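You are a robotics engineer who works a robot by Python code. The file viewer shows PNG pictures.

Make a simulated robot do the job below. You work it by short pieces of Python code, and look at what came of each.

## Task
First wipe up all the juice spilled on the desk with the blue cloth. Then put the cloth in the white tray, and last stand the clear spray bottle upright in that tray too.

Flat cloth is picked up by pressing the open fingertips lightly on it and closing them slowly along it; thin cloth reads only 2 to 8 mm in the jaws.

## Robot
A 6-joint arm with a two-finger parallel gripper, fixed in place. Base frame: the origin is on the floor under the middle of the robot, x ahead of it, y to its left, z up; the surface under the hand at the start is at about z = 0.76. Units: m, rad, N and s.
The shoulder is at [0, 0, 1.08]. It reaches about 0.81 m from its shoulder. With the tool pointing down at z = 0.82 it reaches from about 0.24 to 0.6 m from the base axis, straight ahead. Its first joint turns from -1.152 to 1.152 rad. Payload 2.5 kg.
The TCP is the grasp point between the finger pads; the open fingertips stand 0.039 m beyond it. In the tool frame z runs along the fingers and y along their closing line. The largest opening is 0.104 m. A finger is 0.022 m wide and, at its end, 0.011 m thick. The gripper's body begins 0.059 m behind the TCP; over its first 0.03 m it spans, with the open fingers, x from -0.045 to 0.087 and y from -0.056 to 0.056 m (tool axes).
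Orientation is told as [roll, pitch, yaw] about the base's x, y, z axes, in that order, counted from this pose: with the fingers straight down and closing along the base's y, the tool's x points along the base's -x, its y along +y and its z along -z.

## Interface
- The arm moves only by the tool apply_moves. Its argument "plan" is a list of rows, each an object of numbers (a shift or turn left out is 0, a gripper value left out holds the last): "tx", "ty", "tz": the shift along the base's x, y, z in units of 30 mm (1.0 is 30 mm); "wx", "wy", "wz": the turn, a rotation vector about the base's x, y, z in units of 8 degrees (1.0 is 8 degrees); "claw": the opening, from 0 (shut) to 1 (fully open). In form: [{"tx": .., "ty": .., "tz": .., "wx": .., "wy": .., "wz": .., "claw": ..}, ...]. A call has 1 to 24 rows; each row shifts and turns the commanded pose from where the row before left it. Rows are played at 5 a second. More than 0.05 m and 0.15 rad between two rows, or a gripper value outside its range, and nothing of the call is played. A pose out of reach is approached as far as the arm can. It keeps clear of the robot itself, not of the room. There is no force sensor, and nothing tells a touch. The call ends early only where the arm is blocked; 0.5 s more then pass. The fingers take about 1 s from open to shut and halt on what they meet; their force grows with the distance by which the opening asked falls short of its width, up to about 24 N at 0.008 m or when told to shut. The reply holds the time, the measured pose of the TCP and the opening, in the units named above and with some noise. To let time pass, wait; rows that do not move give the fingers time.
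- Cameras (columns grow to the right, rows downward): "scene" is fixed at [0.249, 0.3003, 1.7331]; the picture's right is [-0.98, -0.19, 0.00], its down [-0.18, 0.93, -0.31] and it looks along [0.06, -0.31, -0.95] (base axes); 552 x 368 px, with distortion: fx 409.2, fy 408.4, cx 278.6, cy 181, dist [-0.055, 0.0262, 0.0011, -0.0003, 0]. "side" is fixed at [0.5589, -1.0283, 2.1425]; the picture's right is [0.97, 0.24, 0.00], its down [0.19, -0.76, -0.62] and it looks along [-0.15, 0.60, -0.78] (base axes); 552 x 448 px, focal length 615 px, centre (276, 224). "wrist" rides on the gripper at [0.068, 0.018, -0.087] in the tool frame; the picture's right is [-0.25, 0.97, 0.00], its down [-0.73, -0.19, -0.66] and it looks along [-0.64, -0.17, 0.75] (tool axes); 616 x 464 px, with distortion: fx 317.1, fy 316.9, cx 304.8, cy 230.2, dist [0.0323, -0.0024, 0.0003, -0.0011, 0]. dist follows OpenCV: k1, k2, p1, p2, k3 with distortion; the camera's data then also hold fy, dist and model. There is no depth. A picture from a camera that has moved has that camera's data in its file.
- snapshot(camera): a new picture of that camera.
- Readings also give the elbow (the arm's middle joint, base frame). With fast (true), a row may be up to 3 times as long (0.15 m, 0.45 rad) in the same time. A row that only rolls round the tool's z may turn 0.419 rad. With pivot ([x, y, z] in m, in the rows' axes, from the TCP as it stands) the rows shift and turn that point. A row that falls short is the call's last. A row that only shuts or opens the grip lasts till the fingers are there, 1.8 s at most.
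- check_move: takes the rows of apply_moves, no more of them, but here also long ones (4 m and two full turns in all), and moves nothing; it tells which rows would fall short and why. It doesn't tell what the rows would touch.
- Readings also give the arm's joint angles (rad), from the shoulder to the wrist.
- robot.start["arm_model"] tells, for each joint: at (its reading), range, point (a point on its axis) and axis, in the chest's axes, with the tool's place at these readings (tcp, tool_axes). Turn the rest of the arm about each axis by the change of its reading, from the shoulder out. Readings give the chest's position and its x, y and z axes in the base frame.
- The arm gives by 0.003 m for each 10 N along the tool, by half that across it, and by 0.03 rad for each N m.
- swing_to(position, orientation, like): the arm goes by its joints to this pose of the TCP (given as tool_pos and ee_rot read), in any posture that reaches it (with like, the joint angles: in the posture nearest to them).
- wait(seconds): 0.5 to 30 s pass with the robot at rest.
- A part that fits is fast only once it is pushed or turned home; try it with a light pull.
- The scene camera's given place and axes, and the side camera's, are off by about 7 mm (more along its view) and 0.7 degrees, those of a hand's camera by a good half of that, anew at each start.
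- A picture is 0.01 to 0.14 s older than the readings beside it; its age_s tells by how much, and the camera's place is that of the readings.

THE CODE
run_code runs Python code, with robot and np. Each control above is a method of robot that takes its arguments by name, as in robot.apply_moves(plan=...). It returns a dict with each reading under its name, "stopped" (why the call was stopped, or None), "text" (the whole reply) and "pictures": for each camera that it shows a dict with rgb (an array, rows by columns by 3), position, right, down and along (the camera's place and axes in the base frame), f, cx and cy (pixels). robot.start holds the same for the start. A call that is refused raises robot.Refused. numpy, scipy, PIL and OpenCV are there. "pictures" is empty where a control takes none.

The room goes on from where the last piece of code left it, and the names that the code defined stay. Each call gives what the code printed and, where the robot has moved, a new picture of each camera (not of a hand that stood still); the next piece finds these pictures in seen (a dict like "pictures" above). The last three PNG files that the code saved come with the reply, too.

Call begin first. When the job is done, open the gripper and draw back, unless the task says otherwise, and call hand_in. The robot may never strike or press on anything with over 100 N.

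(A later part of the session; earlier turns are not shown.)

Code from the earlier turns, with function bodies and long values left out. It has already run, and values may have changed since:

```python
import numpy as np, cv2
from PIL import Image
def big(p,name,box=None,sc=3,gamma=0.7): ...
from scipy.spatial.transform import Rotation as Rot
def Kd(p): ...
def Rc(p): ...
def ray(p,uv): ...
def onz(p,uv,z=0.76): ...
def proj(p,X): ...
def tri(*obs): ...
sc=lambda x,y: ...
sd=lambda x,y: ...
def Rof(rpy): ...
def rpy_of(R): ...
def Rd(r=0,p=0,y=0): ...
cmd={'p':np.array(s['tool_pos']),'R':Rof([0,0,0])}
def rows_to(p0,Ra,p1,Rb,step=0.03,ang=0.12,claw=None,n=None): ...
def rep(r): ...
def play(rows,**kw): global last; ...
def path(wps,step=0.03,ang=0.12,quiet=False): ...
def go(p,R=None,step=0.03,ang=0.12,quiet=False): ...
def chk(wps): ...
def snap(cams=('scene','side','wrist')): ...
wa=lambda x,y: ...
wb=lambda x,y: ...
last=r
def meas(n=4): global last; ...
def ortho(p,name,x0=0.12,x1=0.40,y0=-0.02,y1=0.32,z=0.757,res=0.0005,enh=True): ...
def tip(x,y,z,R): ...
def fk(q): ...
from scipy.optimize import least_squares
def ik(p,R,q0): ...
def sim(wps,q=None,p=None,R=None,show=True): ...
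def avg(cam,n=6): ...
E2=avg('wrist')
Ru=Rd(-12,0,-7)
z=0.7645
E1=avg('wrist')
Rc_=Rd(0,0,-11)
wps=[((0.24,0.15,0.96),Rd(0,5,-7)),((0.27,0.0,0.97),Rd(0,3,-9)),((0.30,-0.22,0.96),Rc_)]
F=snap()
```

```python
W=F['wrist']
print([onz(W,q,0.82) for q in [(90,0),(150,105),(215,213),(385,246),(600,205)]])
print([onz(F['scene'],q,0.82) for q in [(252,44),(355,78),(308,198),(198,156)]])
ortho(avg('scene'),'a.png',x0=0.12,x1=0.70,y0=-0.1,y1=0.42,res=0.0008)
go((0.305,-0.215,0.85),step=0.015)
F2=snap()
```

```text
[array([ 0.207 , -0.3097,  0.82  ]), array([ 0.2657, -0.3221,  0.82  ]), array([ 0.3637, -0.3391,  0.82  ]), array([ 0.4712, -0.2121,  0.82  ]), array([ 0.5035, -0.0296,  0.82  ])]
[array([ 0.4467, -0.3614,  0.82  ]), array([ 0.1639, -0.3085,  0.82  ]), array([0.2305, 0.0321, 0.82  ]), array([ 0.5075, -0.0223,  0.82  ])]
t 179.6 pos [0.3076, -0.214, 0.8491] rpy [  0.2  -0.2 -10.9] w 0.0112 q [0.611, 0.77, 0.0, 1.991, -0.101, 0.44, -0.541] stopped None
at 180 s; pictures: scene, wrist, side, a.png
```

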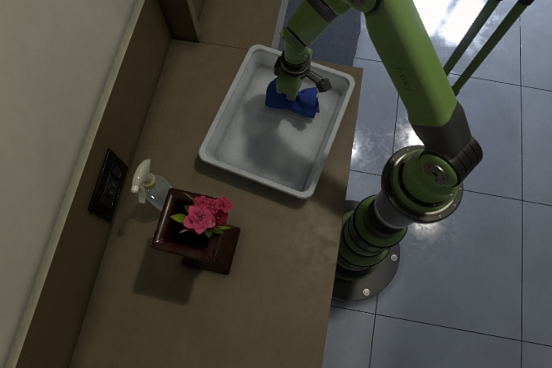

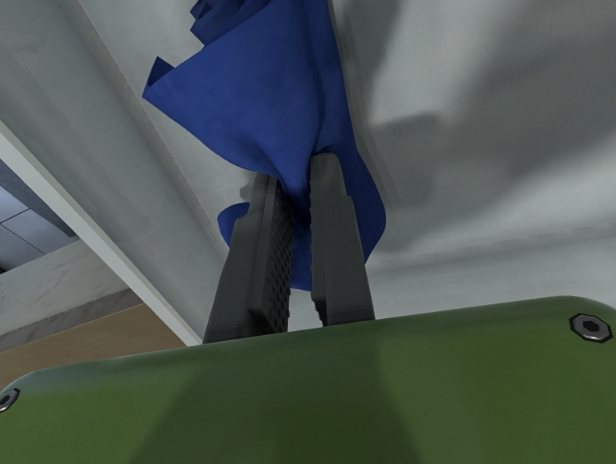

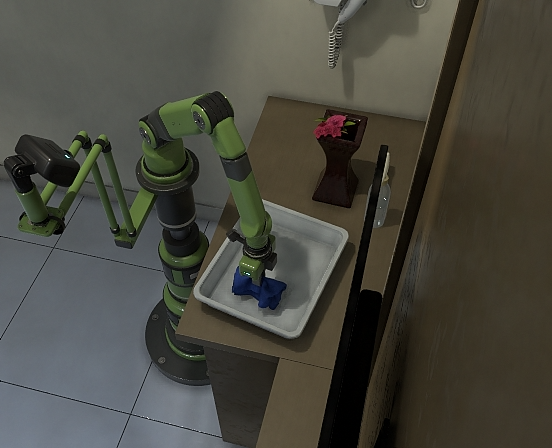

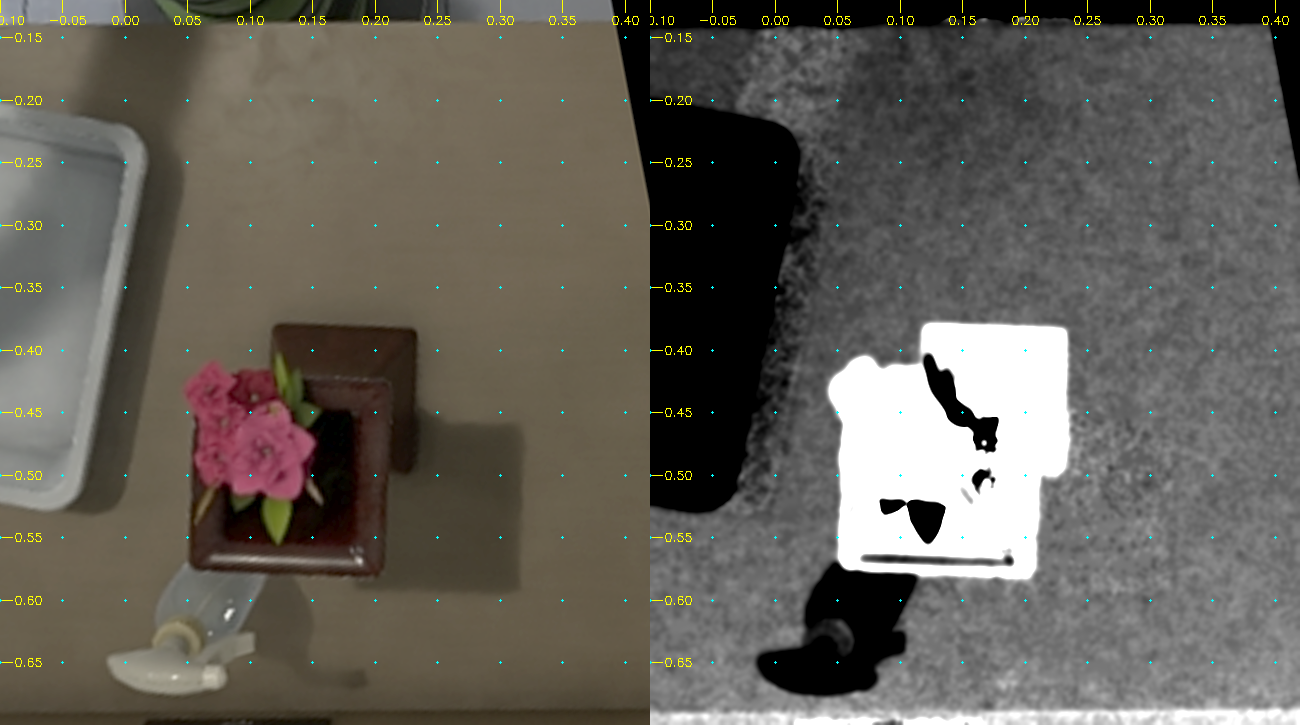

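```python
go((0.303,-0.22,0.815),step=0.008)
play([{'claw':0.55}]);robot.wait(seconds=0.7)
go((0.303,-0.22,0.95),step=0.015)
G=snap()
big(G['side'],'a.png',(180,190,360,350),6)
```

```text
t 181.2 pos [0.3057, -0.2178, 0.8148] rpy [  0.2  -0.2 -11.1] w 0.0112 q [0.625, 0.866, 0.0, 1.974, -0.073, 0.347, -0.534] stopped None
t 184.9 pos [0.305, -0.2224, 0.9499] rpy [  0.1  -0.2 -10.9] w 0.0572 q [0.63, 0.518, 0.0, 1.955, -0.195, 0.773, -0.644] stopped None
at 185 s; pictures: scene, wrist, side, a.png
```

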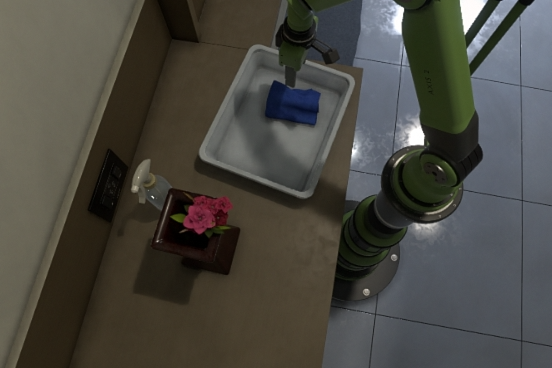

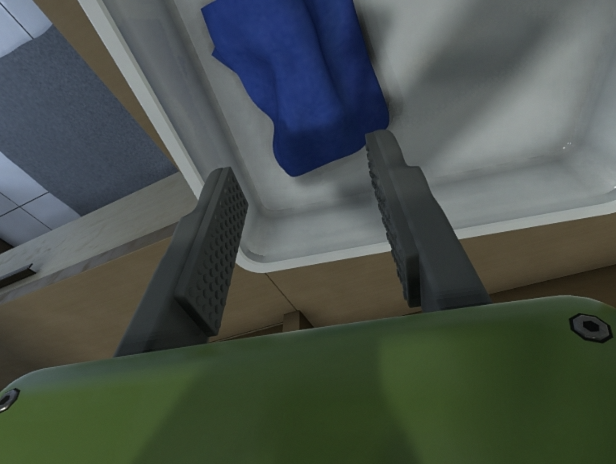

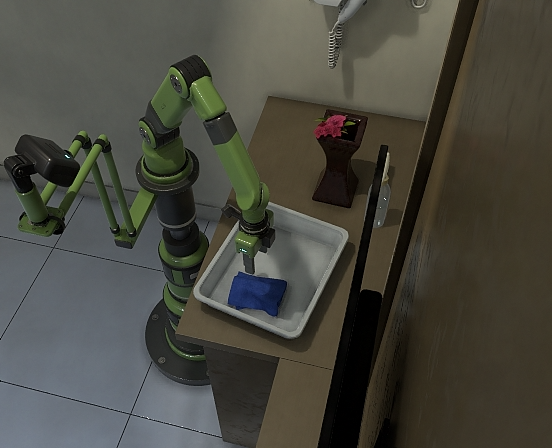

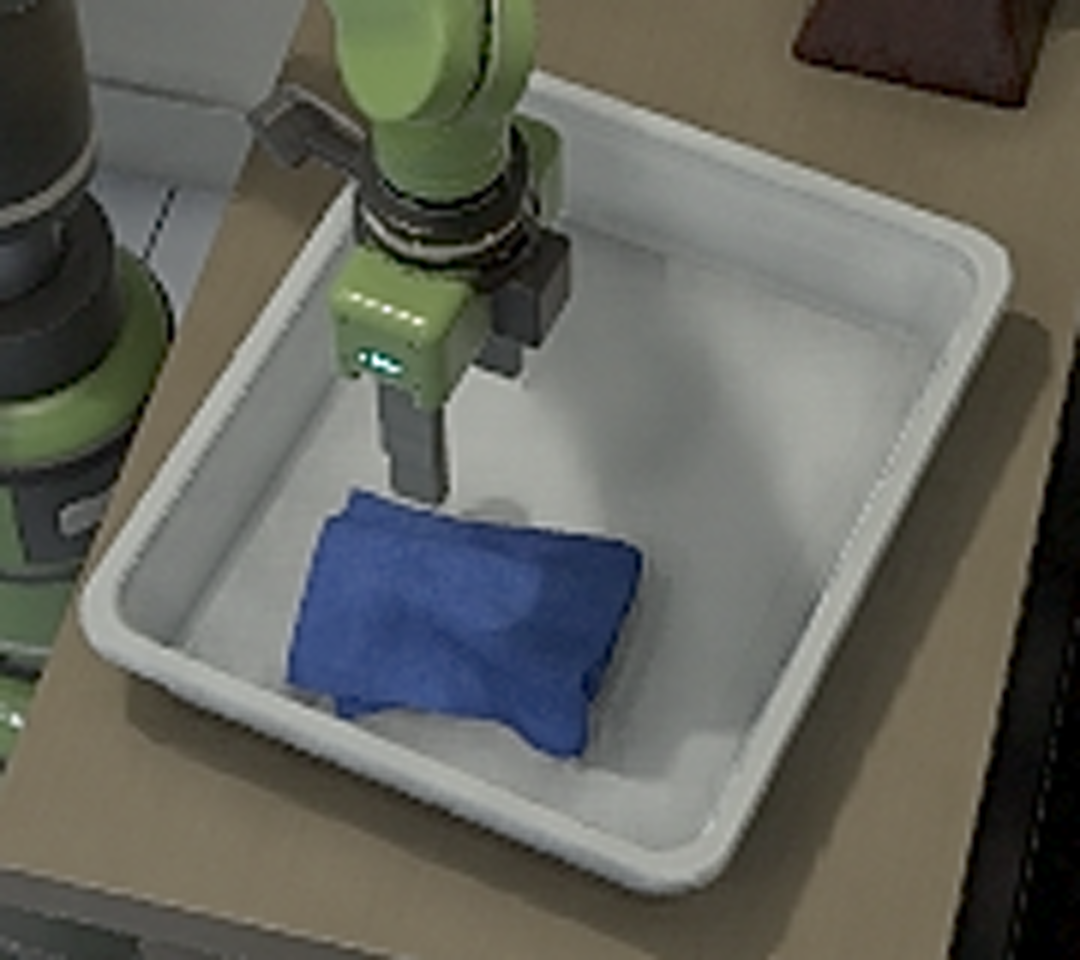

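```python
play([{'claw':1.0}])
Rv=Rd(0,-28,50)
wps=[((0.33,-0.18,1.02),Rd(0,-10,10)),((0.40,-0.08,1.02),Rv)]
chk(wps);sim(wps)
```

```text
every row is in reach
[ 0.33 -0.18  1.02] [ 0.56  0.32  0.    1.98 -0.04  0.84 -1.09] err 0.0000 maxstep 0.09 wrist [ 0.294 -0.186  1.225] elbow [ 0.109 -0.069  1.385]
[ 0.4  -0.08  1.02] [ 0.43  0.41  0.    1.92  0.44  0.93 -2.04] err 0.0000 maxstep 0.11 wrist [ 0.337 -0.155  1.204] elbow [ 0.143 -0.066  1.371]
at 186 s; pictures: scene, wrist, side
```

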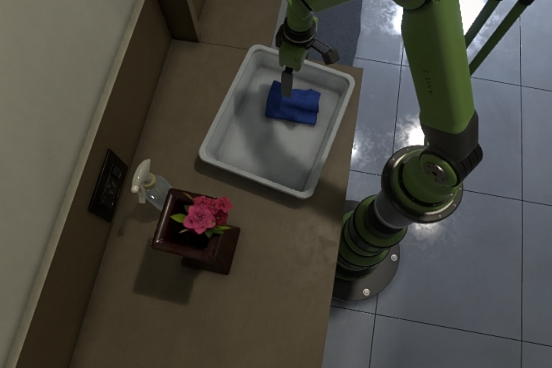

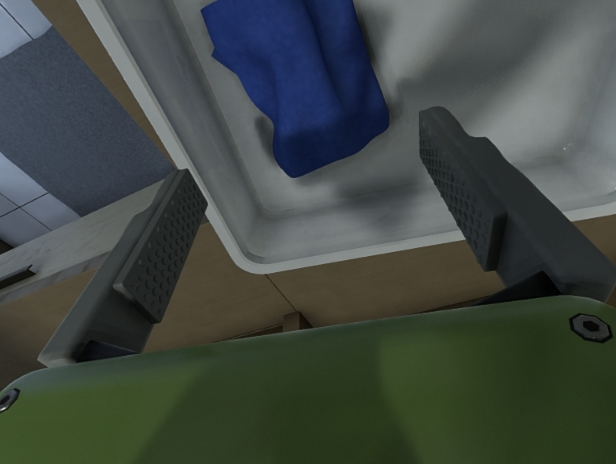

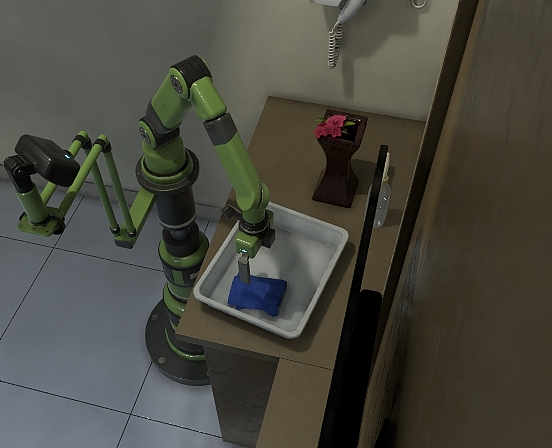

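```python
path(wps,step=0.025)
H1=avg('wrist',4)
def bigr(p,name,box=None,sc=2,gamma=0.65):
    big(p,name,box,sc,gamma)
bigr(H1,'a.png',(100,0,560,340),3)
```

```text
t 188.6 pos [0.402, -0.0797, 1.0205] rpy [  0.1 -28.4  50.2] w 0.1037 q [0.433, 0.419, 0.0, 1.916, 0.447, 0.932, -2.046] stopped None
at 189 s; pictures: scene, wrist, side, a.png
```

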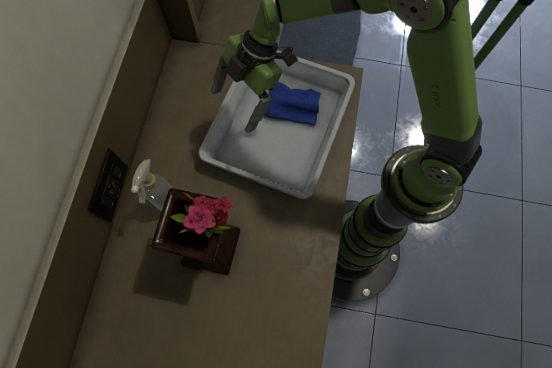

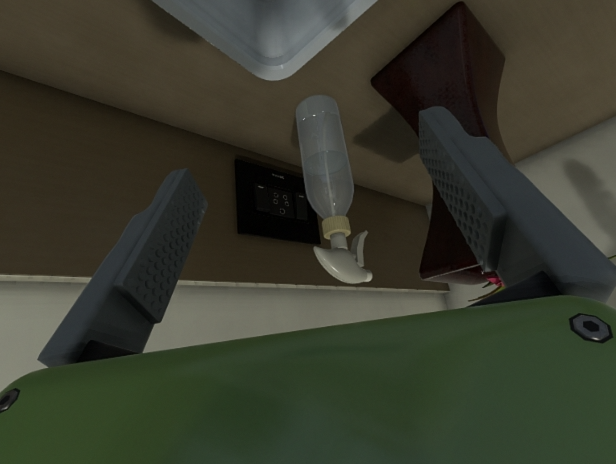

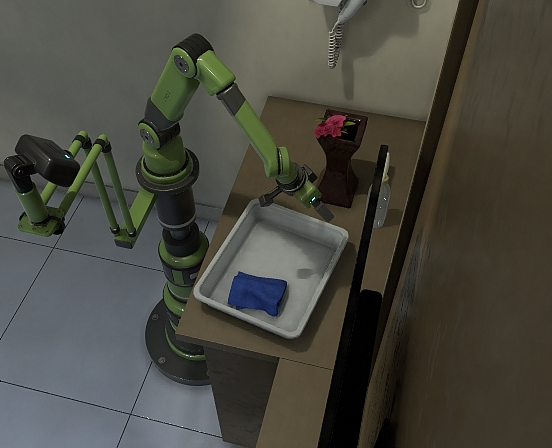

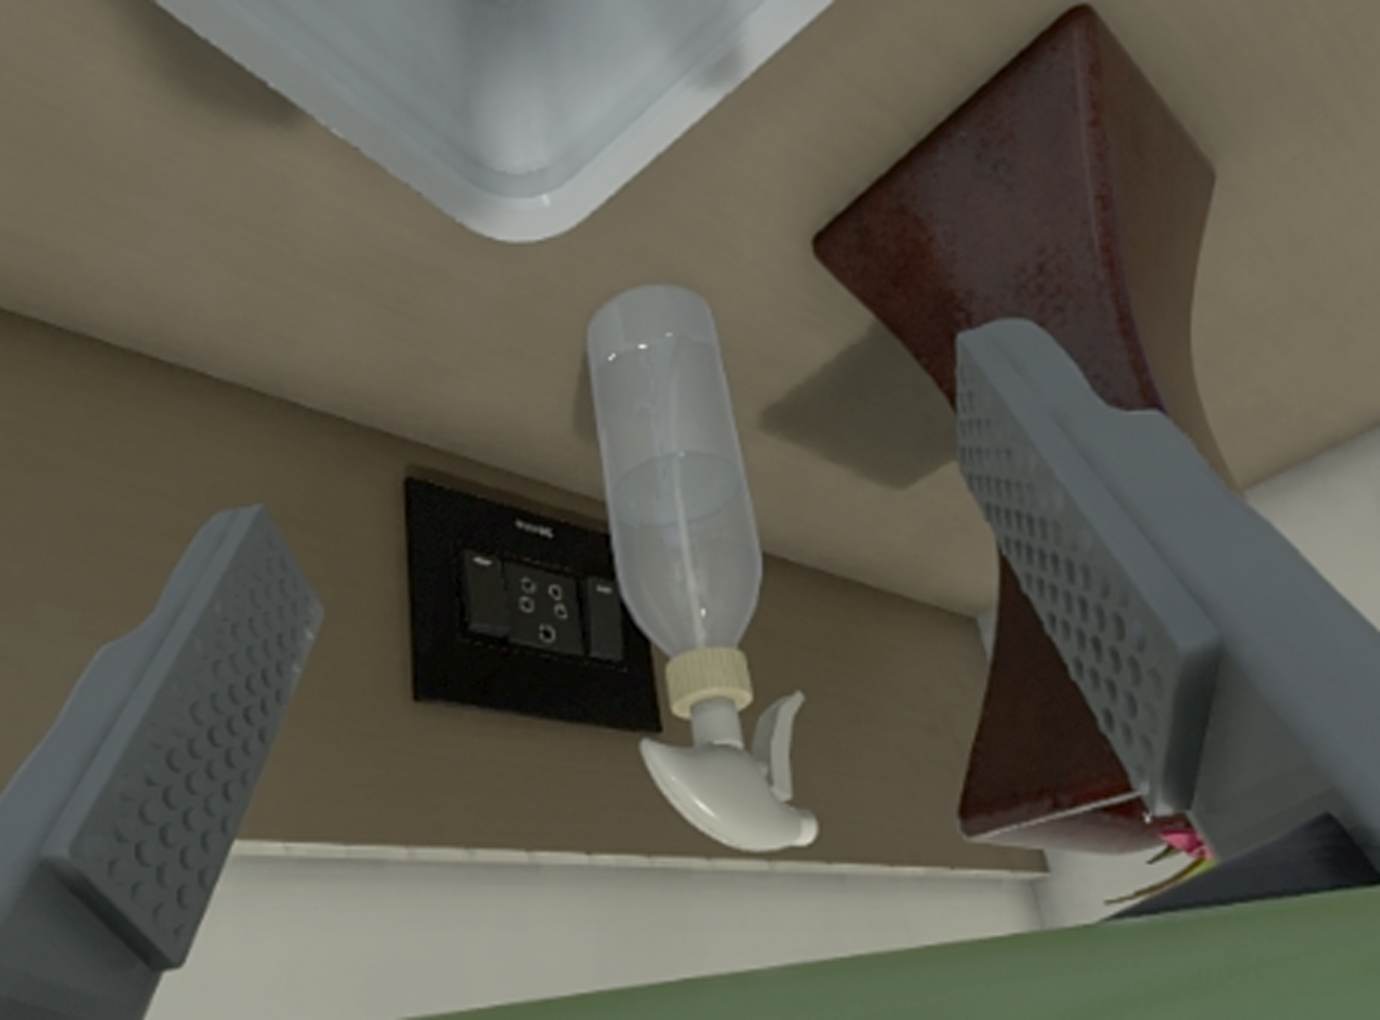

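```python
wps=[((0.40,-0.10,1.06),Rd(0,-50,-30))]
chk(wps);sim(wps)
path(wps,step=0.025)
H2=avg('wrist',2)
```

```text
would fall short: row 1 (row 1: joint 6 at its end (1 is at the shoulder); short by 0.012 m and 0.384 rad; another posture of the arm reaches the last pose)
[ 0.4  -0.1   1.06] [ 0.08  0.18  0.    2.35  4.05  0.46 -3.95] err 0.0000 maxstep 0.53 wrist [ 0.262 -0.02   1.194] elbow [ 0.085 -0.007  1.4  ]
t 191.2 pos [0.4031, -0.0958, 1.0496] rpy [ -4.2 -44.3  -5.2] w 0.1037 q [0.253, 0.183, 0.0, 2.33, 2.824, 0.176, -3.032] stopped None
at 191 s; pictures: scene, wrist, side
```

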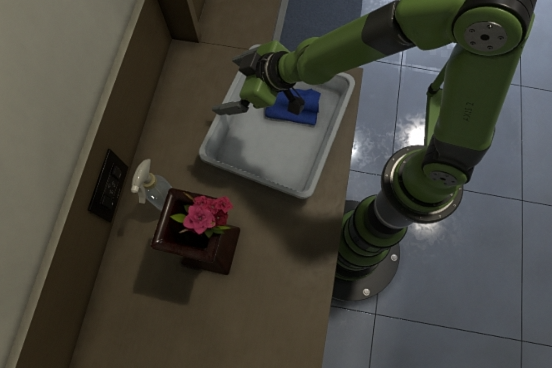

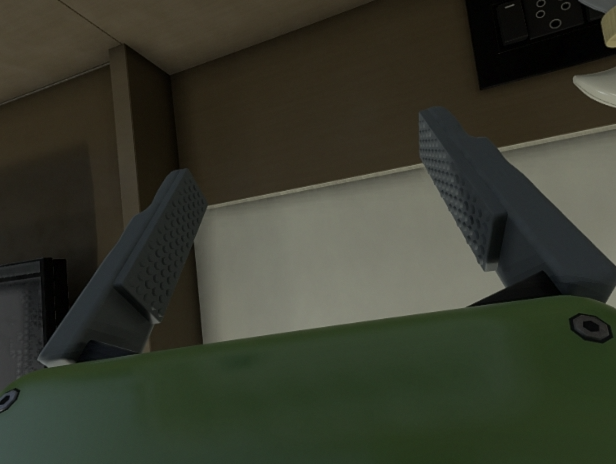

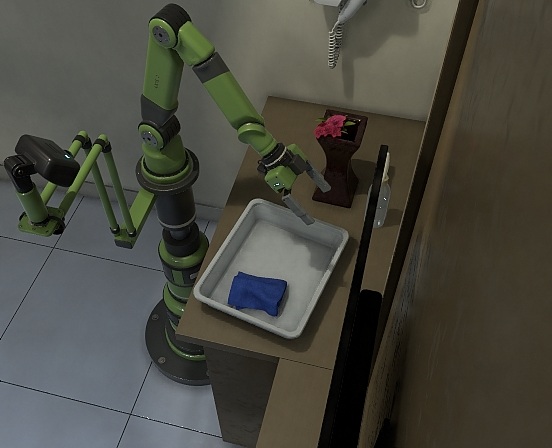

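```python
print(last['text'])
def onx(p,uv,x):
    o,v=ray(p,uv);return o+v*(x-o[0])/v[0]
print('TV',onx(H2,(66,260),0.57),onx(H2,(45,260),0.55),onx(H2,(55,340),0.55))
print('post',onz(H2,(125,43),0.757),onz(H2,(170,75),0.757))
r=robot.apply_moves(plan=[{'tz':0.1}]);last=r;rep(r)
def sync():
    global last
    P=[];Rs=[]
    for i in range(3):
        r=robot.wait(seconds=0.5);P.append(r['tool_pos']);Rs.append(Rof(r['ee_rot']));last=r
    cmd['p']=np.mean(P,0);cmd['R']=Rot.from_matrix(np.array(Rs)).mean().as_matrix()
sync();print(cmd['p'],np.degrees(rpy_of(cmd['R'])))
wps=[((0.40,-0.09,1.04),Rd(0,-42,15)),((0.40,-0.08,1.02),Rd(0,-35,50))]
chk(wps);sim(wps)
```

```text
time_s: 191.2
tool_pos: [0.4031, -0.0958, 1.0496]
ee_rot: [-0.074, -0.773, -0.09]
width: 0.1037
joint angles: [0.253, 0.183, 0.0, 2.33, 2.824, 0.176, -3.032]
elbow: [0.0841, -0.0237, 1.4004]
out of reach, approached as far as the arm can: row 10 (row 10: joint 6 at its end (1 is at the shoulder); short by 0.003 m and 0.122 rad)
joints allow a turn about the tool's z of: [5.934, 0.0]
chest position: [0.0, 0.0004, 1.0799]
chest axes: [[1.0, 0.0, 0.0], [0.0, 1.0, 0.0], [0.0, 0.0, 1.0]]
TV [ 0.57   -0.4472  1.0276] [ 0.55   -0.4503  1.0262] [ 0.55   -0.4412  1.1142]
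post [ 0.6098 -0.3731  0.757 ] [ 0.6895 -0.3733  0.757 ]
t 191.7 pos [0.4017, -0.0961, 1.0513] rpy [ -4.2 -44.3  -5.2] w 0.1037 q [0.253, 0.175, 0.0, 2.327, 2.806, 0.162, -3.005] stopped None
[ 0.4018 -0.0961  1.0511] [ -4.1826 -44.3469  -5.2139]
every row is in reach
[ 0.4  -0.09  1.04] [ 0.44  0.25  0.    2.24  1.33  0.52 -2.15] err 0.0000 maxstep 0.57 wrist [ 0.265 -0.126  1.195] elbow [ 0.098 -0.046  1.393]
[ 0.4  -0.08  1.02] [ 0.49  0.43  0.    1.96  0.62  0.96 -2.25] err 0.0000 maxstep 0.13 wrist [ 0.323 -0.172  1.191] elbow [ 0.142 -0.076  1.369]
at 193 s; pictures: scene, wrist, side
```

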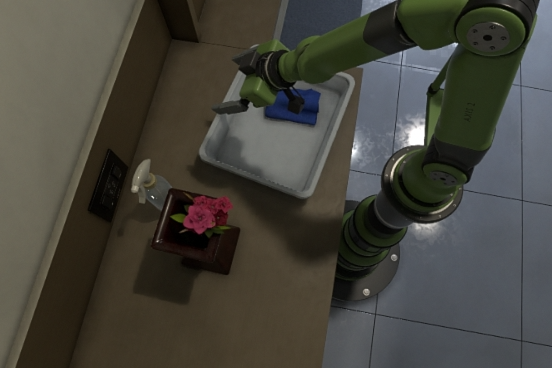

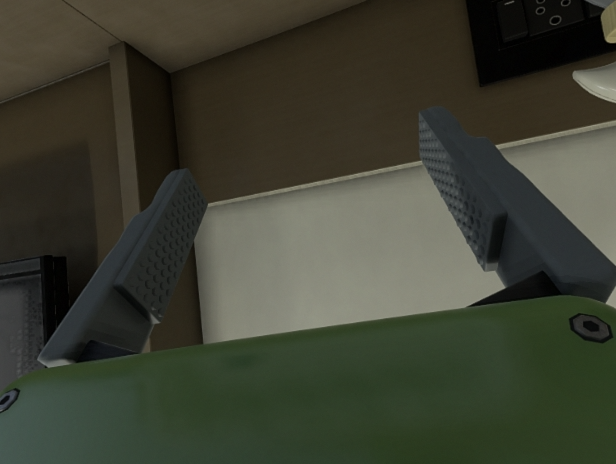

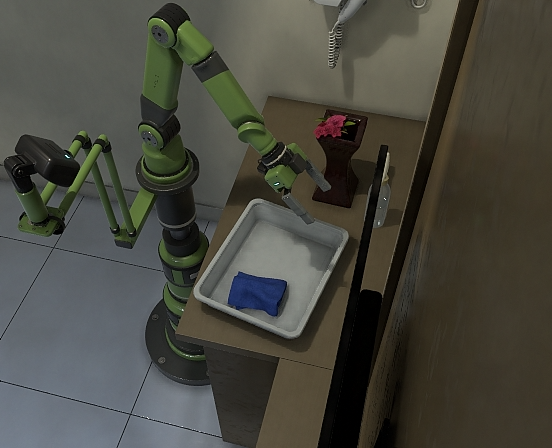

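```python
def safe(wps,**kw):
    r=chk(wps)
    if 'every row is in reach' not in r['text']: print('NOT MOVED');return False
    return path(wps,**kw)
safe(wps,step=0.02,ang=0.05)
wps=[((0.51,-0.10,0.99),Rd(0,-35,85))]
sim(wps)
safe(wps,step=0.02,ang=0.08)
H3=avg('wrist',4)
bigr(H3,'a.png',(100,0,560,340),3)
```

```text
every row is in reach
t 198.0 pos [0.3997, -0.0785, 1.0214] rpy [  0.3 -35.   49.6] w 0.1037 q [0.485, 0.421, 0.0, 1.963, 0.613, 0.963, -2.239] stopped None
[ 0.51 -0.1   0.99] [ 0.41  0.97  0.    1.02  0.07  1.69 -2.58] err 0.0000 maxstep 0.18 wrist [ 0.499 -0.219  1.161] elbow [ 0.263 -0.115  1.245]
every row is in reach
t 200.0 pos [0.5108, -0.0996, 0.991] rpy [  0.6 -34.9  84.5] w 0.1037 q [0.41, 0.972, 0.0, 1.007, 0.059, 1.7, -2.573] stopped None
at 200 s; pictures: scene, wrist, side, a.png
```

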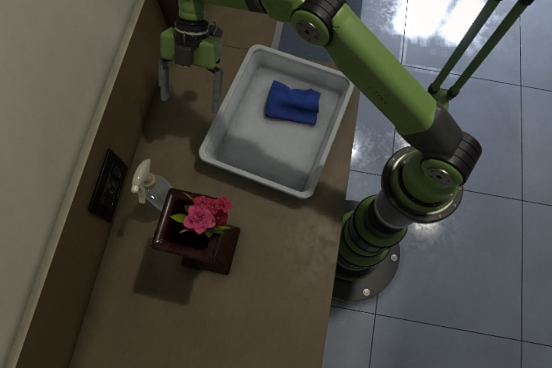

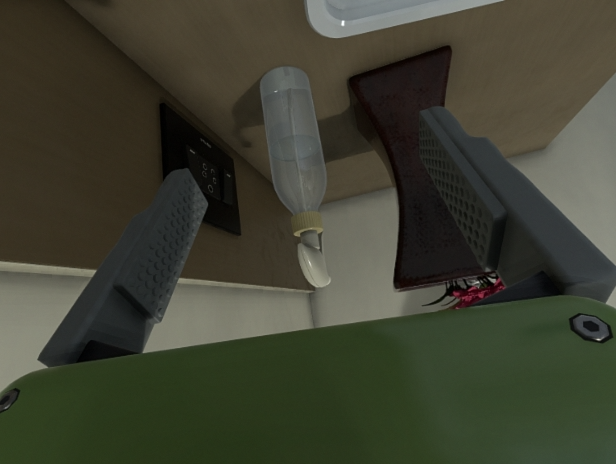

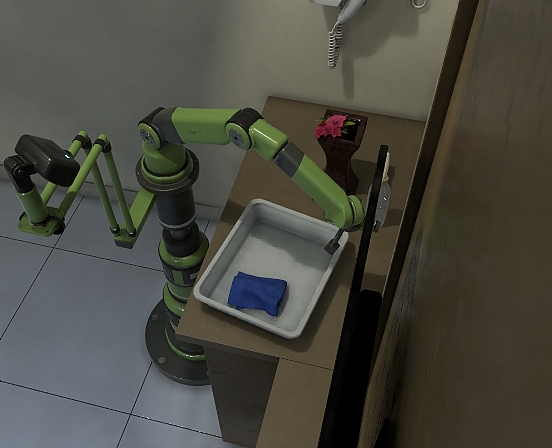

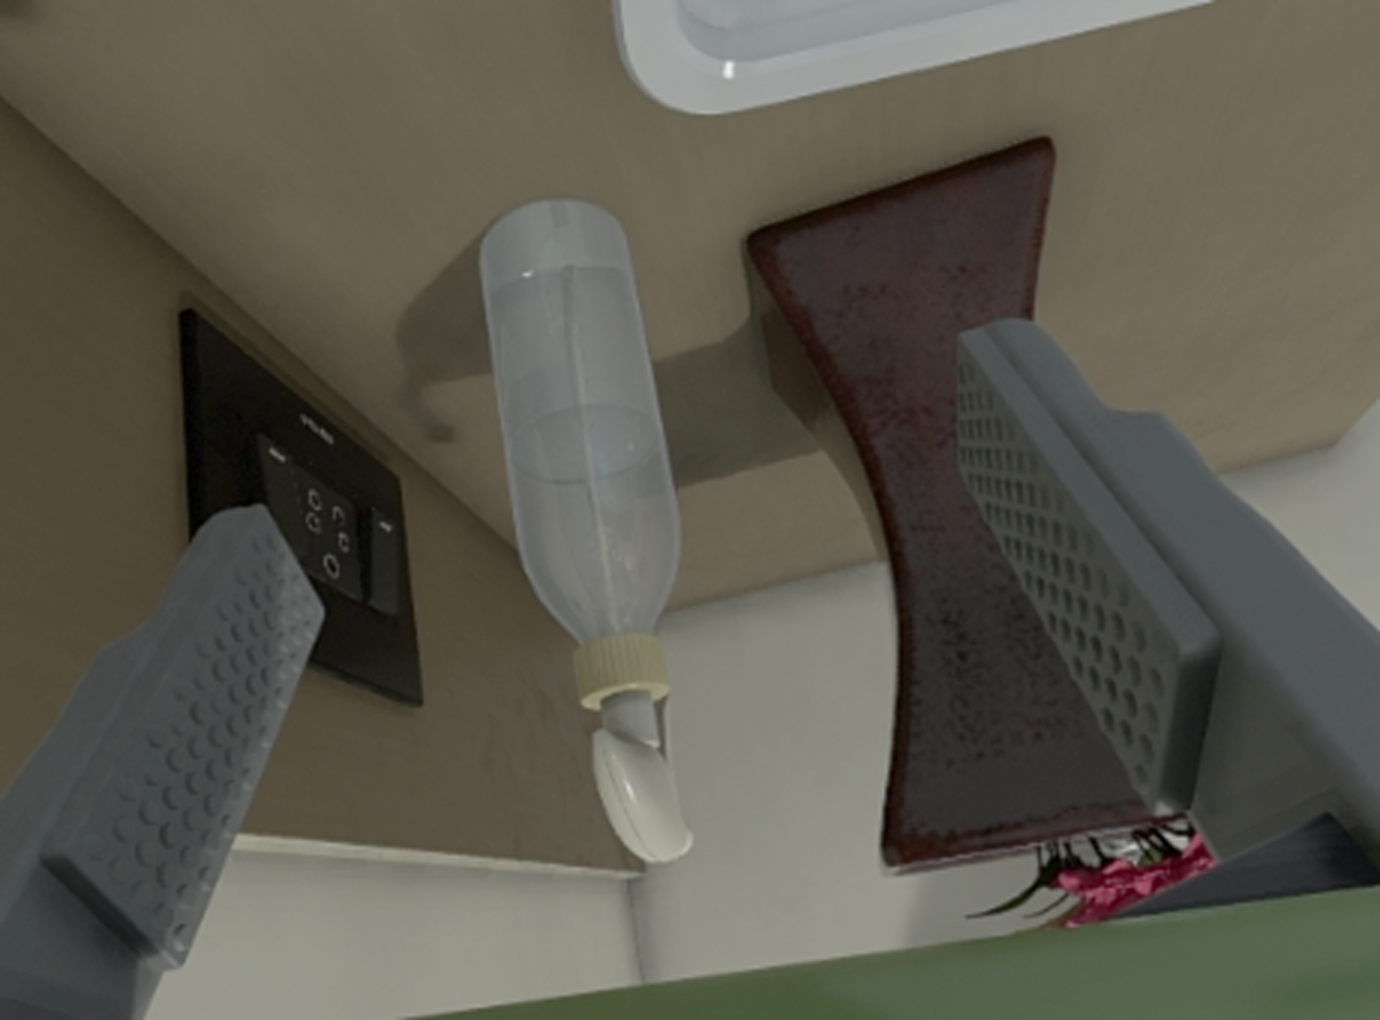

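```python
h=lambda x,y:(100+(x+.5)/3-.5,(y+.5)/3-.5)
print('collar',tri((H1,h(709,682)),(H3,h(621,672))))
print('liquid',tri((H1,h(677,488)),(H3,h(587,444))))
print('tail',tri((H1,h(645,740)),(H3,h(600,730))))
print('nozzle',tri((H1,h(812,828)),(H3,h(685,840))))
print('vase base',tri((H1,h(813,243)),(H3,h(748,238))),tri((H1,h(1083,5)),(H3,h(1052,140))))
print('vase top',tri((H1,h(962,832)),(H3,h(885,865))))
print('base front',onz(H1,h(648,287),0.757),onz(H3,h(550,200),0.757))
print('tray corner',tri((H1,h(520,241)),(H3,h(665,103))))
# fit cylinder from silhouette edges
E=[(H1,h(590,360)),(H1,h(613,550)),(H1,h(716,330)),(H1,h(758,540)),(H3,h(482,280)),(H3,h(515,530)),(H3,h(630,255)),(H3,h(677,510))]
def f(x):
    o=[]
    for p,uv in E:
        c,v=ray(p,uv);n=np.array([-v[1],v[0]]);n/=np.linalg.norm(n);o.append(abs(n@(x[:2]-c[:2]))-x[2])
    return o
r=least_squares(f,[0.555,0.1,0.03]);print(r.x,r.fun);bx,by,br=r.x
def zat(p,uv):
    c,v=ray(p,uv);t=((np.array([bx,by])-c[:2])@v[:2])/(v[:2]@v[:2]);return (c+t*v).round(4)
print('shoulder',zat(H1,h(760,570)),zat(H1,h(618,585)),zat(H3,h(680,540)),zat(H3,h(520,560)),'top',zat(H1,h(760,850)))
print('waist',[ (lambda o,v:(o+v*(0.16-o[1])/v[1]).round(3))(*ray(H3,h(*q))) for q in [(830,390),(875,490),(895,600),(897,720)]])
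for yaw,pit in [(45,-60),(60,-60),(60,-70),(70,-65)]:
    Rg=Rd(0,pit,yaw);g=np.array([bx,by,0.875]);print(yaw,pit)
    sim([(g-0.13*Rg[:,2],Rg),(g,Rg),((0.50,-0.02,0.98),Rg),((0.40,-0.09,0.98),Rg),((0.40,-0.09,0.88),Rg)])
```

```text
collar (array([0.5614, 0.1015, 0.9313]), [0.0002, 0.0002])
liquid (array([0.56  , 0.101 , 0.8443]), [0.0001, 0.0001])
tail (array([0.5614, 0.0649, 0.9585]), [0.0001, 0.0001])
nozzle (array([0.5576, 0.1396, 0.9877]), [0.0, 0.0])
vase base (array([0.489 , 0.1302, 0.7607]), [0.0003, 0.0003]) (array([0.3767, 0.1332, 0.7627]), [0.0, 0.0])
vase top (array([0.4904, 0.1294, 1.0079]), [0.0007, 0.0007])
base front [0.5441 0.0878 0.757 ] [0.5538 0.0808 0.757 ]
tray corner (array([ 0.4988, -0.0116,  0.8283]), [0.0006, 0.0006])
[0.5613 0.1017 0.0288] [-0.0009  0.0008  0.0001 -0.0002 -0.0004  0.0005  0.0002 -0.0001]
shoulder [0.5403 0.1189 0.8889] [0.5808 0.0794 0.8842] [0.5338 0.1062 0.888 ] [0.5886 0.092  0.8858] top [0.5558 0.1068 0.9978]
waist [array([0.471, 0.16 , 0.819]), array([0.463, 0.16 , 0.866]), array([0.466, 0.16 , 0.911]), array([0.475, 0.16 , 0.957])]
45 -60
[0.482 0.022 0.94 ] [ 0.29  0.8   0.    2.01  1.57  1.07 -3.06] err 0.0000 maxstep 0.17 wrist [ 0.354 -0.105  1.044] elbow [ 0.245 -0.073  1.291]
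[0.561 0.102 0.875] [ 0.06  1.06  0.    1.67  1.79  0.95 -2.97] err 0.0000 maxstep 0.05 wrist [ 0.434 -0.026  0.979] elbow [ 0.301 -0.018  1.216]
[ 0.5  -0.02  0.98] [ 0.38  0.74  0.    1.88  1.34  1.08 -2.82] err 0.0000 maxstep 0.05 wrist [ 0.372 -0.148  1.084] elbow [ 0.226 -0.089  1.305]
[ 0.4  -0.09  0.98] [ 0.67  0.66  0.    2.11  1.12  1.23 -3.04] err 0.0000 maxstep 0.04 wrist [ 0.272 -0.218  1.084] elbow [ 0.174 -0.139  1.325]
[ 0.4  -0.09  0.88] [ 0.67  0.96  0.    2.05  1.27  1.22 -3.32] err 0.0000 maxstep 0.05 wrist [ 0.272 -0.218  0.984] elbow [ 0.223 -0.178  1.248]
60 -60
[0.505 0.004 0.94 ] [ 0.35  0.91  0.    1.68  1.08  1.23 -2.84] err 0.0000 maxstep 0.15 wrist [ 0.415 -0.152  1.044] elbow [ 0.261 -0.096  1.26 ]
[0.561 0.102 0.875] [ 0.12  1.13  0.    1.46  1.32  1.08 -2.79] err 0.0000 maxstep 0.04 wrist [ 0.471 -0.055  0.979] elbow [ 0.308 -0.036  1.196]
[ 0.5  -0.02  0.98] [ 0.41  0.83  0.    1.67  0.96  1.29 -2.76] err 0.0000 maxstep 0.04 wrist [ 0.41  -0.176  1.084] elbow [ 0.24  -0.103  1.283]
[ 0.4  -0.09  0.98] [ 0.67  0.73  0.    1.9   0.78  1.4  -3.  ] err 0.0000 maxstep 0.04 wrist [ 0.31  -0.246  1.084] elbow [ 0.189 -0.15   1.307]
[ 0.4  -0.09  0.88] [ 0.67  1.    0.    1.85  0.9   1.31 -3.19] err 0.0000 maxstep 0.05 wrist [ 0.31  -0.246  0.984] elbow [ 0.229 -0.182  1.235]
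60 -70
[ 0.5   -0.004  0.919] [ 0.41  1.04  0.    1.66  1.11  1.43 -3.08] err 0.0000 maxstep 0.13 wrist [ 0.402 -0.174  0.991] elbow [ 0.274 -0.118  1.224]
[0.561 0.102 0.875] [ 0.15  1.21  0.    1.45  1.38  1.28 -2.99] err 0.0000 maxstep 0.04 wrist [ 0.463 -0.068  0.946] elbow [ 0.315 -0.046  1.172]
[ 0.5  -0.02  0.98] [ 0.44  0.9   0.    1.67  1.02  1.46 -2.96] err 0.0000 maxstep 0.04 wrist [ 0.402 -0.19   1.051] elbow [ 0.249 -0.118  1.264]
[ 0.4  -0.09  0.98] [ 0.71  0.82  0.    1.89  0.78  1.59 -3.17] err 0.0000 maxstep 0.04 wrist [ 0.302 -0.26   1.051] elbow [ 0.197 -0.17   1.285]
[ 0.4  -0.09  0.88] [ 0.71  1.1   0.    1.8   0.86  1.52 -3.33] err 0.0000 maxstep 0.05 wrist [ 0.302 -0.26   0.951] elbow [ 0.232 -0.199  1.207]
70 -65
[ 0.521 -0.009  0.93 ] [ 0.39  1.08  0.    1.39  0.83  1.49 -2.86] err 0.0000 maxstep 0.12 wrist [ 0.456 -0.187  1.018] elbow [ 0.281 -0.115  1.212]
[0.561 0.102 0.875] [ 0.15  1.23  0.    1.28  1.08  1.31 -2.8 ] err 0.0000 maxstep 0.04 wrist [ 0.497 -0.076  0.963] elbow [ 0.317 -0.048  1.164]
[ 0.5  -0.02  0.98] [ 0.43  0.93  0.    1.5   0.77  1.54 -2.85] err 0.0000 maxstep 0.04 wrist [ 0.435 -0.198  1.068] elbow [ 0.256 -0.116  1.255]
[ 0.4  -0.09  0.98] [ 0.67  0.83  0.    1.75  0.58  1.63 -3.09] err 0.0000 maxstep 0.04 wrist [ 0.335 -0.268  1.068] elbow [ 0.205 -0.164  1.282]
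[ 0.4  -0.09  0.88] [ 0.67  1.09  0.    1.68  0.67  1.52 -3.22] err 0.0000 maxstep 0.04 wrist [ 0.335 -0.268  0.968] elbow [ 0.238 -0.19   1.209]
at 200 s; pictures: none, as the robot has not moved
```

```python
print('collar edges H3',zat(H3,h(575,655)),zat(H3,h(581,700)),zat(H3,h(663,645)),zat(H3,h(668,686)))
print('collar edges H1',zat(H1,h(667,660)),zat(H1,h(671,704)),zat(H1,h(746,658)),zat(H1,h(752,698)))
Rg=Rd(0,0,92)
wps=[((0.52,-0.06,1.03),Rd(0,-10,90)),((bx,0.0,1.05),Rg),((bx,by,1.05),Rg),((bx,by,0.962),Rg),((bx,by,1.0),Rg),((0.555,0.06,1.05),Rg),((0.5,0.0,1.07),Rg),((0.39,-0.09,1.07),Rd(0,0,80)),((0.39,-0.09,0.965),Rd(0,0,80))]
chk(wps);sim(wps)
```

```text
collar edges H3 [0.5755 0.0974 0.923 ] [0.5758 0.0973 0.9392] [0.546  0.1048 0.9246] [0.5468 0.1047 0.9392]
collar edges H1 [0.5715 0.091  0.9193] [0.5722 0.0902 0.9376] [0.5498 0.1118 0.9242] [0.5503 0.1114 0.9407]
every row is in reach
[ 0.52 -0.06  1.03] [ 0.18  0.83  0.    1.02 -0.29  1.58 -2.27] err 0.0000 maxstep 0.09 wrist [ 0.52  -0.096  1.235] elbow [ 0.257 -0.048  1.283]
[0.561 0.    1.05 ] [ 0.    0.99  0.    0.61 -0.6   1.87 -2.2 ] err 0.0000 maxstep 0.12 wrist [ 0.561 -0.     1.259] elbow [0.29  0.    1.239]
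[0.561 0.102 1.05 ] [-0.18  1.07  0.    0.44 -0.66  2.   -2.09] err 0.0000 maxstep 0.06 wrist [0.561 0.102 1.259] elbow [0.298 0.054 1.215]
[0.561 0.102 0.962] [-0.18  1.07  0.    0.77 -0.46  1.56 -1.88] err 0.0000 maxstep 0.13 wrist [0.561 0.102 1.171] elbow [0.298 0.054 1.215]
[0.561 0.102 1.   ] [-0.18  1.05  0.    0.68 -0.52  1.71 -1.95] err 0.0000 maxstep 0.08 wrist [0.561 0.102 1.209] elbow [0.294 0.053 1.222]
[0.555 0.06  1.05 ] [-0.11  0.97  0.    0.66 -0.58  1.84 -2.08] err 0.0000 maxstep 0.04 wrist [0.555 0.06  1.259] elbow [0.285 0.031 1.245]
[0.5  0.   1.07] [ 0.    0.69  0.    1.12 -0.47  1.58 -2.07] err 0.0000 maxstep 0.13 wrist [ 0.5   -0.     1.279] elbow [0.231 0.    1.317]
[ 0.39 -0.09  1.07] [ 0.23  0.38  0.    1.66 -0.36  1.3  -1.99] err 0.0000 maxstep 0.08 wrist [ 0.39  -0.09   1.279] elbow [ 0.143 -0.033  1.377]
[ 0.39  -0.09   0.965] [ 0.23  0.54  0.    1.83 -0.24  0.89 -1.86] err 0.0000 maxstep 0.06 wrist [ 0.39  -0.09   1.174] elbow [ 0.188 -0.043  1.349]
at 200 s; pictures: scene, wrist, side
```

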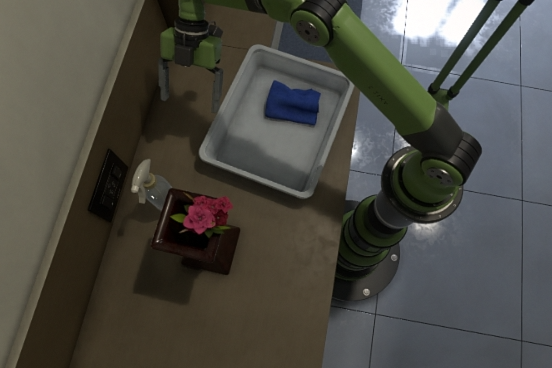

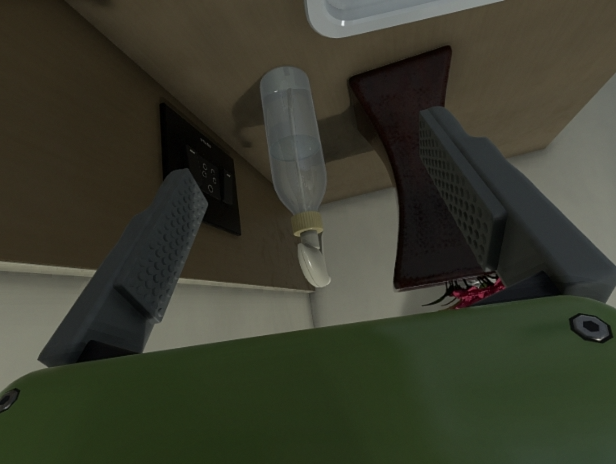

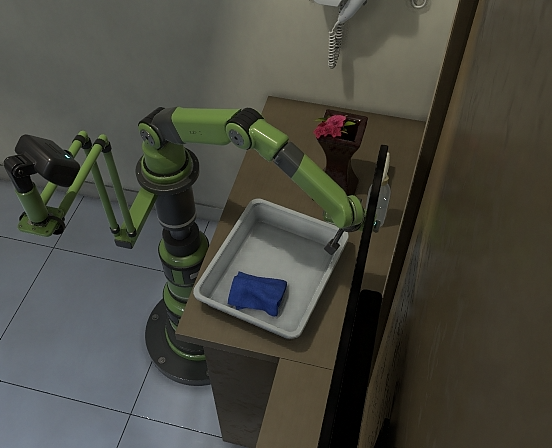

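```python
play([{'claw':0.66}])
safe([((0.52,-0.06,1.03),Rd(0,-10,90)),((bx,0.03,1.05),Rg)],step=0.015,ang=0.07)
print(meas(2))
H4=avg('wrist',3)
def mark(p,pts,name,box=(100,0,560,340),sc=3):
    im=p['rgb'][box[1]:box[3],box[0]:box[2]];im=(255*(im/255.)**0.65).astype(np.uint8)
    im=cv2.resize(im,None,fx=sc,fy=sc,interpolation=cv2.INTER_CUBIC)
    for u,v in proj(p,pts): cv2.circle(im,(int((u-box[0]+.5)*sc),int((v-box[1]+.5)*sc)),2,(255,0,0),-1)
    Image.fromarray(im).save(name)
th=np.linspace(0,2*np.pi,24,endpoint=False)
ring=lambda x,y,z,r:np.c_[x+r*np.cos(th),y+r*np.sin(th),np.full(24,z)]
model=lambda x,y,dz=0:np.vstack([ring(x,y,0.939+dz,0.015),ring(x,y,0.922+dz,0.015),ring(x,y,0.76+dz,0.0288),ring(x,y,0.885+dz,0.0288)])
mark(H4,model(bx,by),'a.png')
```

```text
every row is in reach
t 204.0 pos [0.5614, 0.0311, 1.0511] rpy [ 0.3  0.1 91.8] w 0.0686 q [-0.056, 1.005, 0.0, 0.578, -0.614, 1.902, -2.159] stopped None
[0.5613 0.0309 1.0511]
at 205 s; pictures: scene, wrist, side, a.png
```

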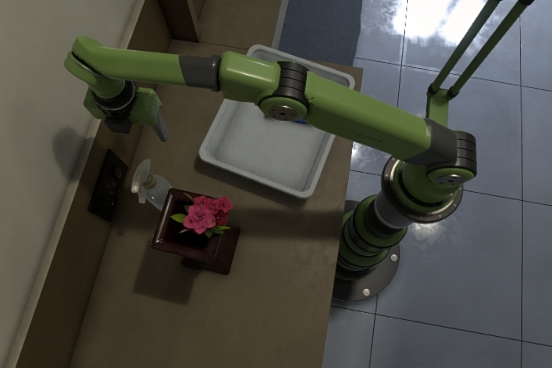

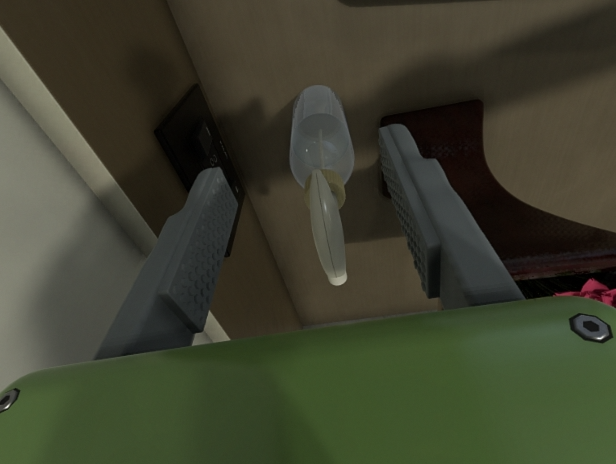

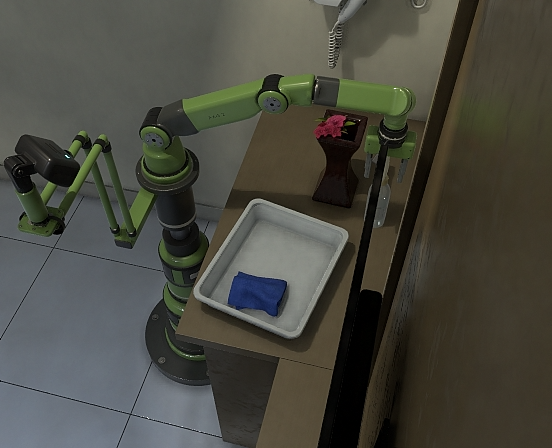

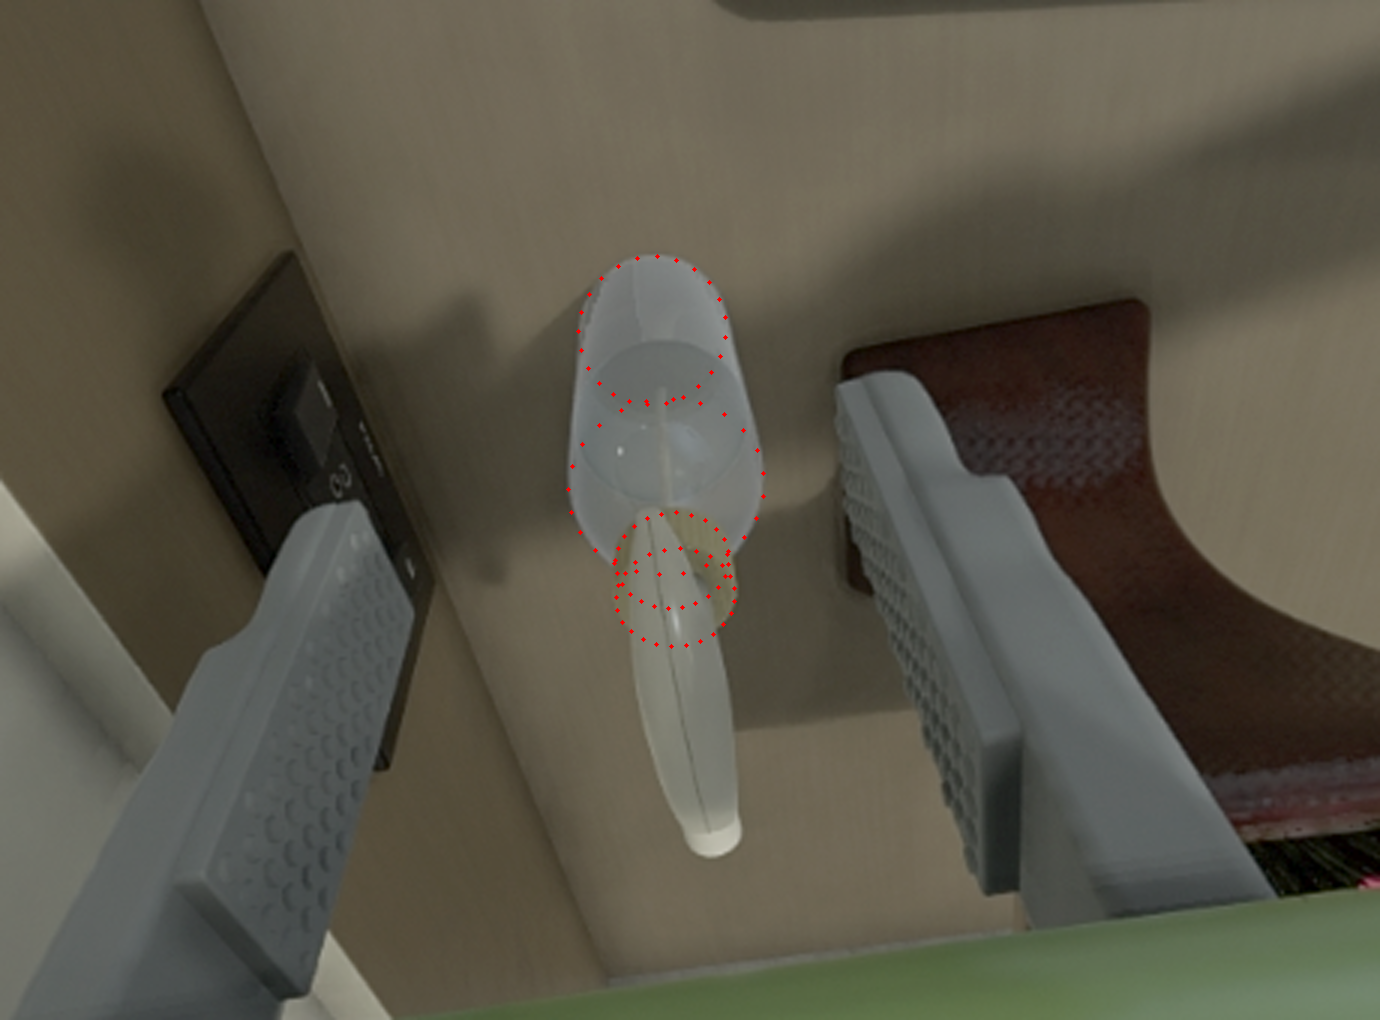

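```python
Rn=Rof(last['ee_rot']);Pn=meas(3)
for q in [(358,503),(413,610),(836,385)]:
    o,v=ray(H4,h(*q));o=Rn.T@(o-Pn);v=Rn.T@v;print((o+v*(0.039-o[2])/v[2]).round(4))
print(last['width']/2)
print(tri((H1,h(645,740)),(H3,h(600,730)),(H4,h(650,512))),tri((H1,h(812,828)),(H3,h(685,840)),(H4,h(712,843))))
safe([((bx,by,1.045),Rg)],step=0.012)
print(meas(2))
H5=avg('wrist',2);mark(H5,model(bx,by),'a.png')
```

```text
[ 0.0094 -0.0363  0.039 ]
[-0.0106 -0.0361  0.039 ]
[0.0097 0.0331 0.039 ]
0.0343
(array([0.561 , 0.0645, 0.9587]), [0.0001, 0.0002, 0.0001]) (array([0.5599, 0.1415, 0.987 ]), [0.0006, 0.0019, 0.0024])
every row is in reach
t 208.2 pos [0.5614, 0.1018, 1.0461] rpy [ 0.3 -0.1 91.9] w 0.0686 q [-0.18, 1.093, 0.0, 0.407, -0.674, 2.023, -2.096] stopped None
[0.5614 0.1018 1.0465]
at 209 s; pictures: scene, wrist, side, a.png
```

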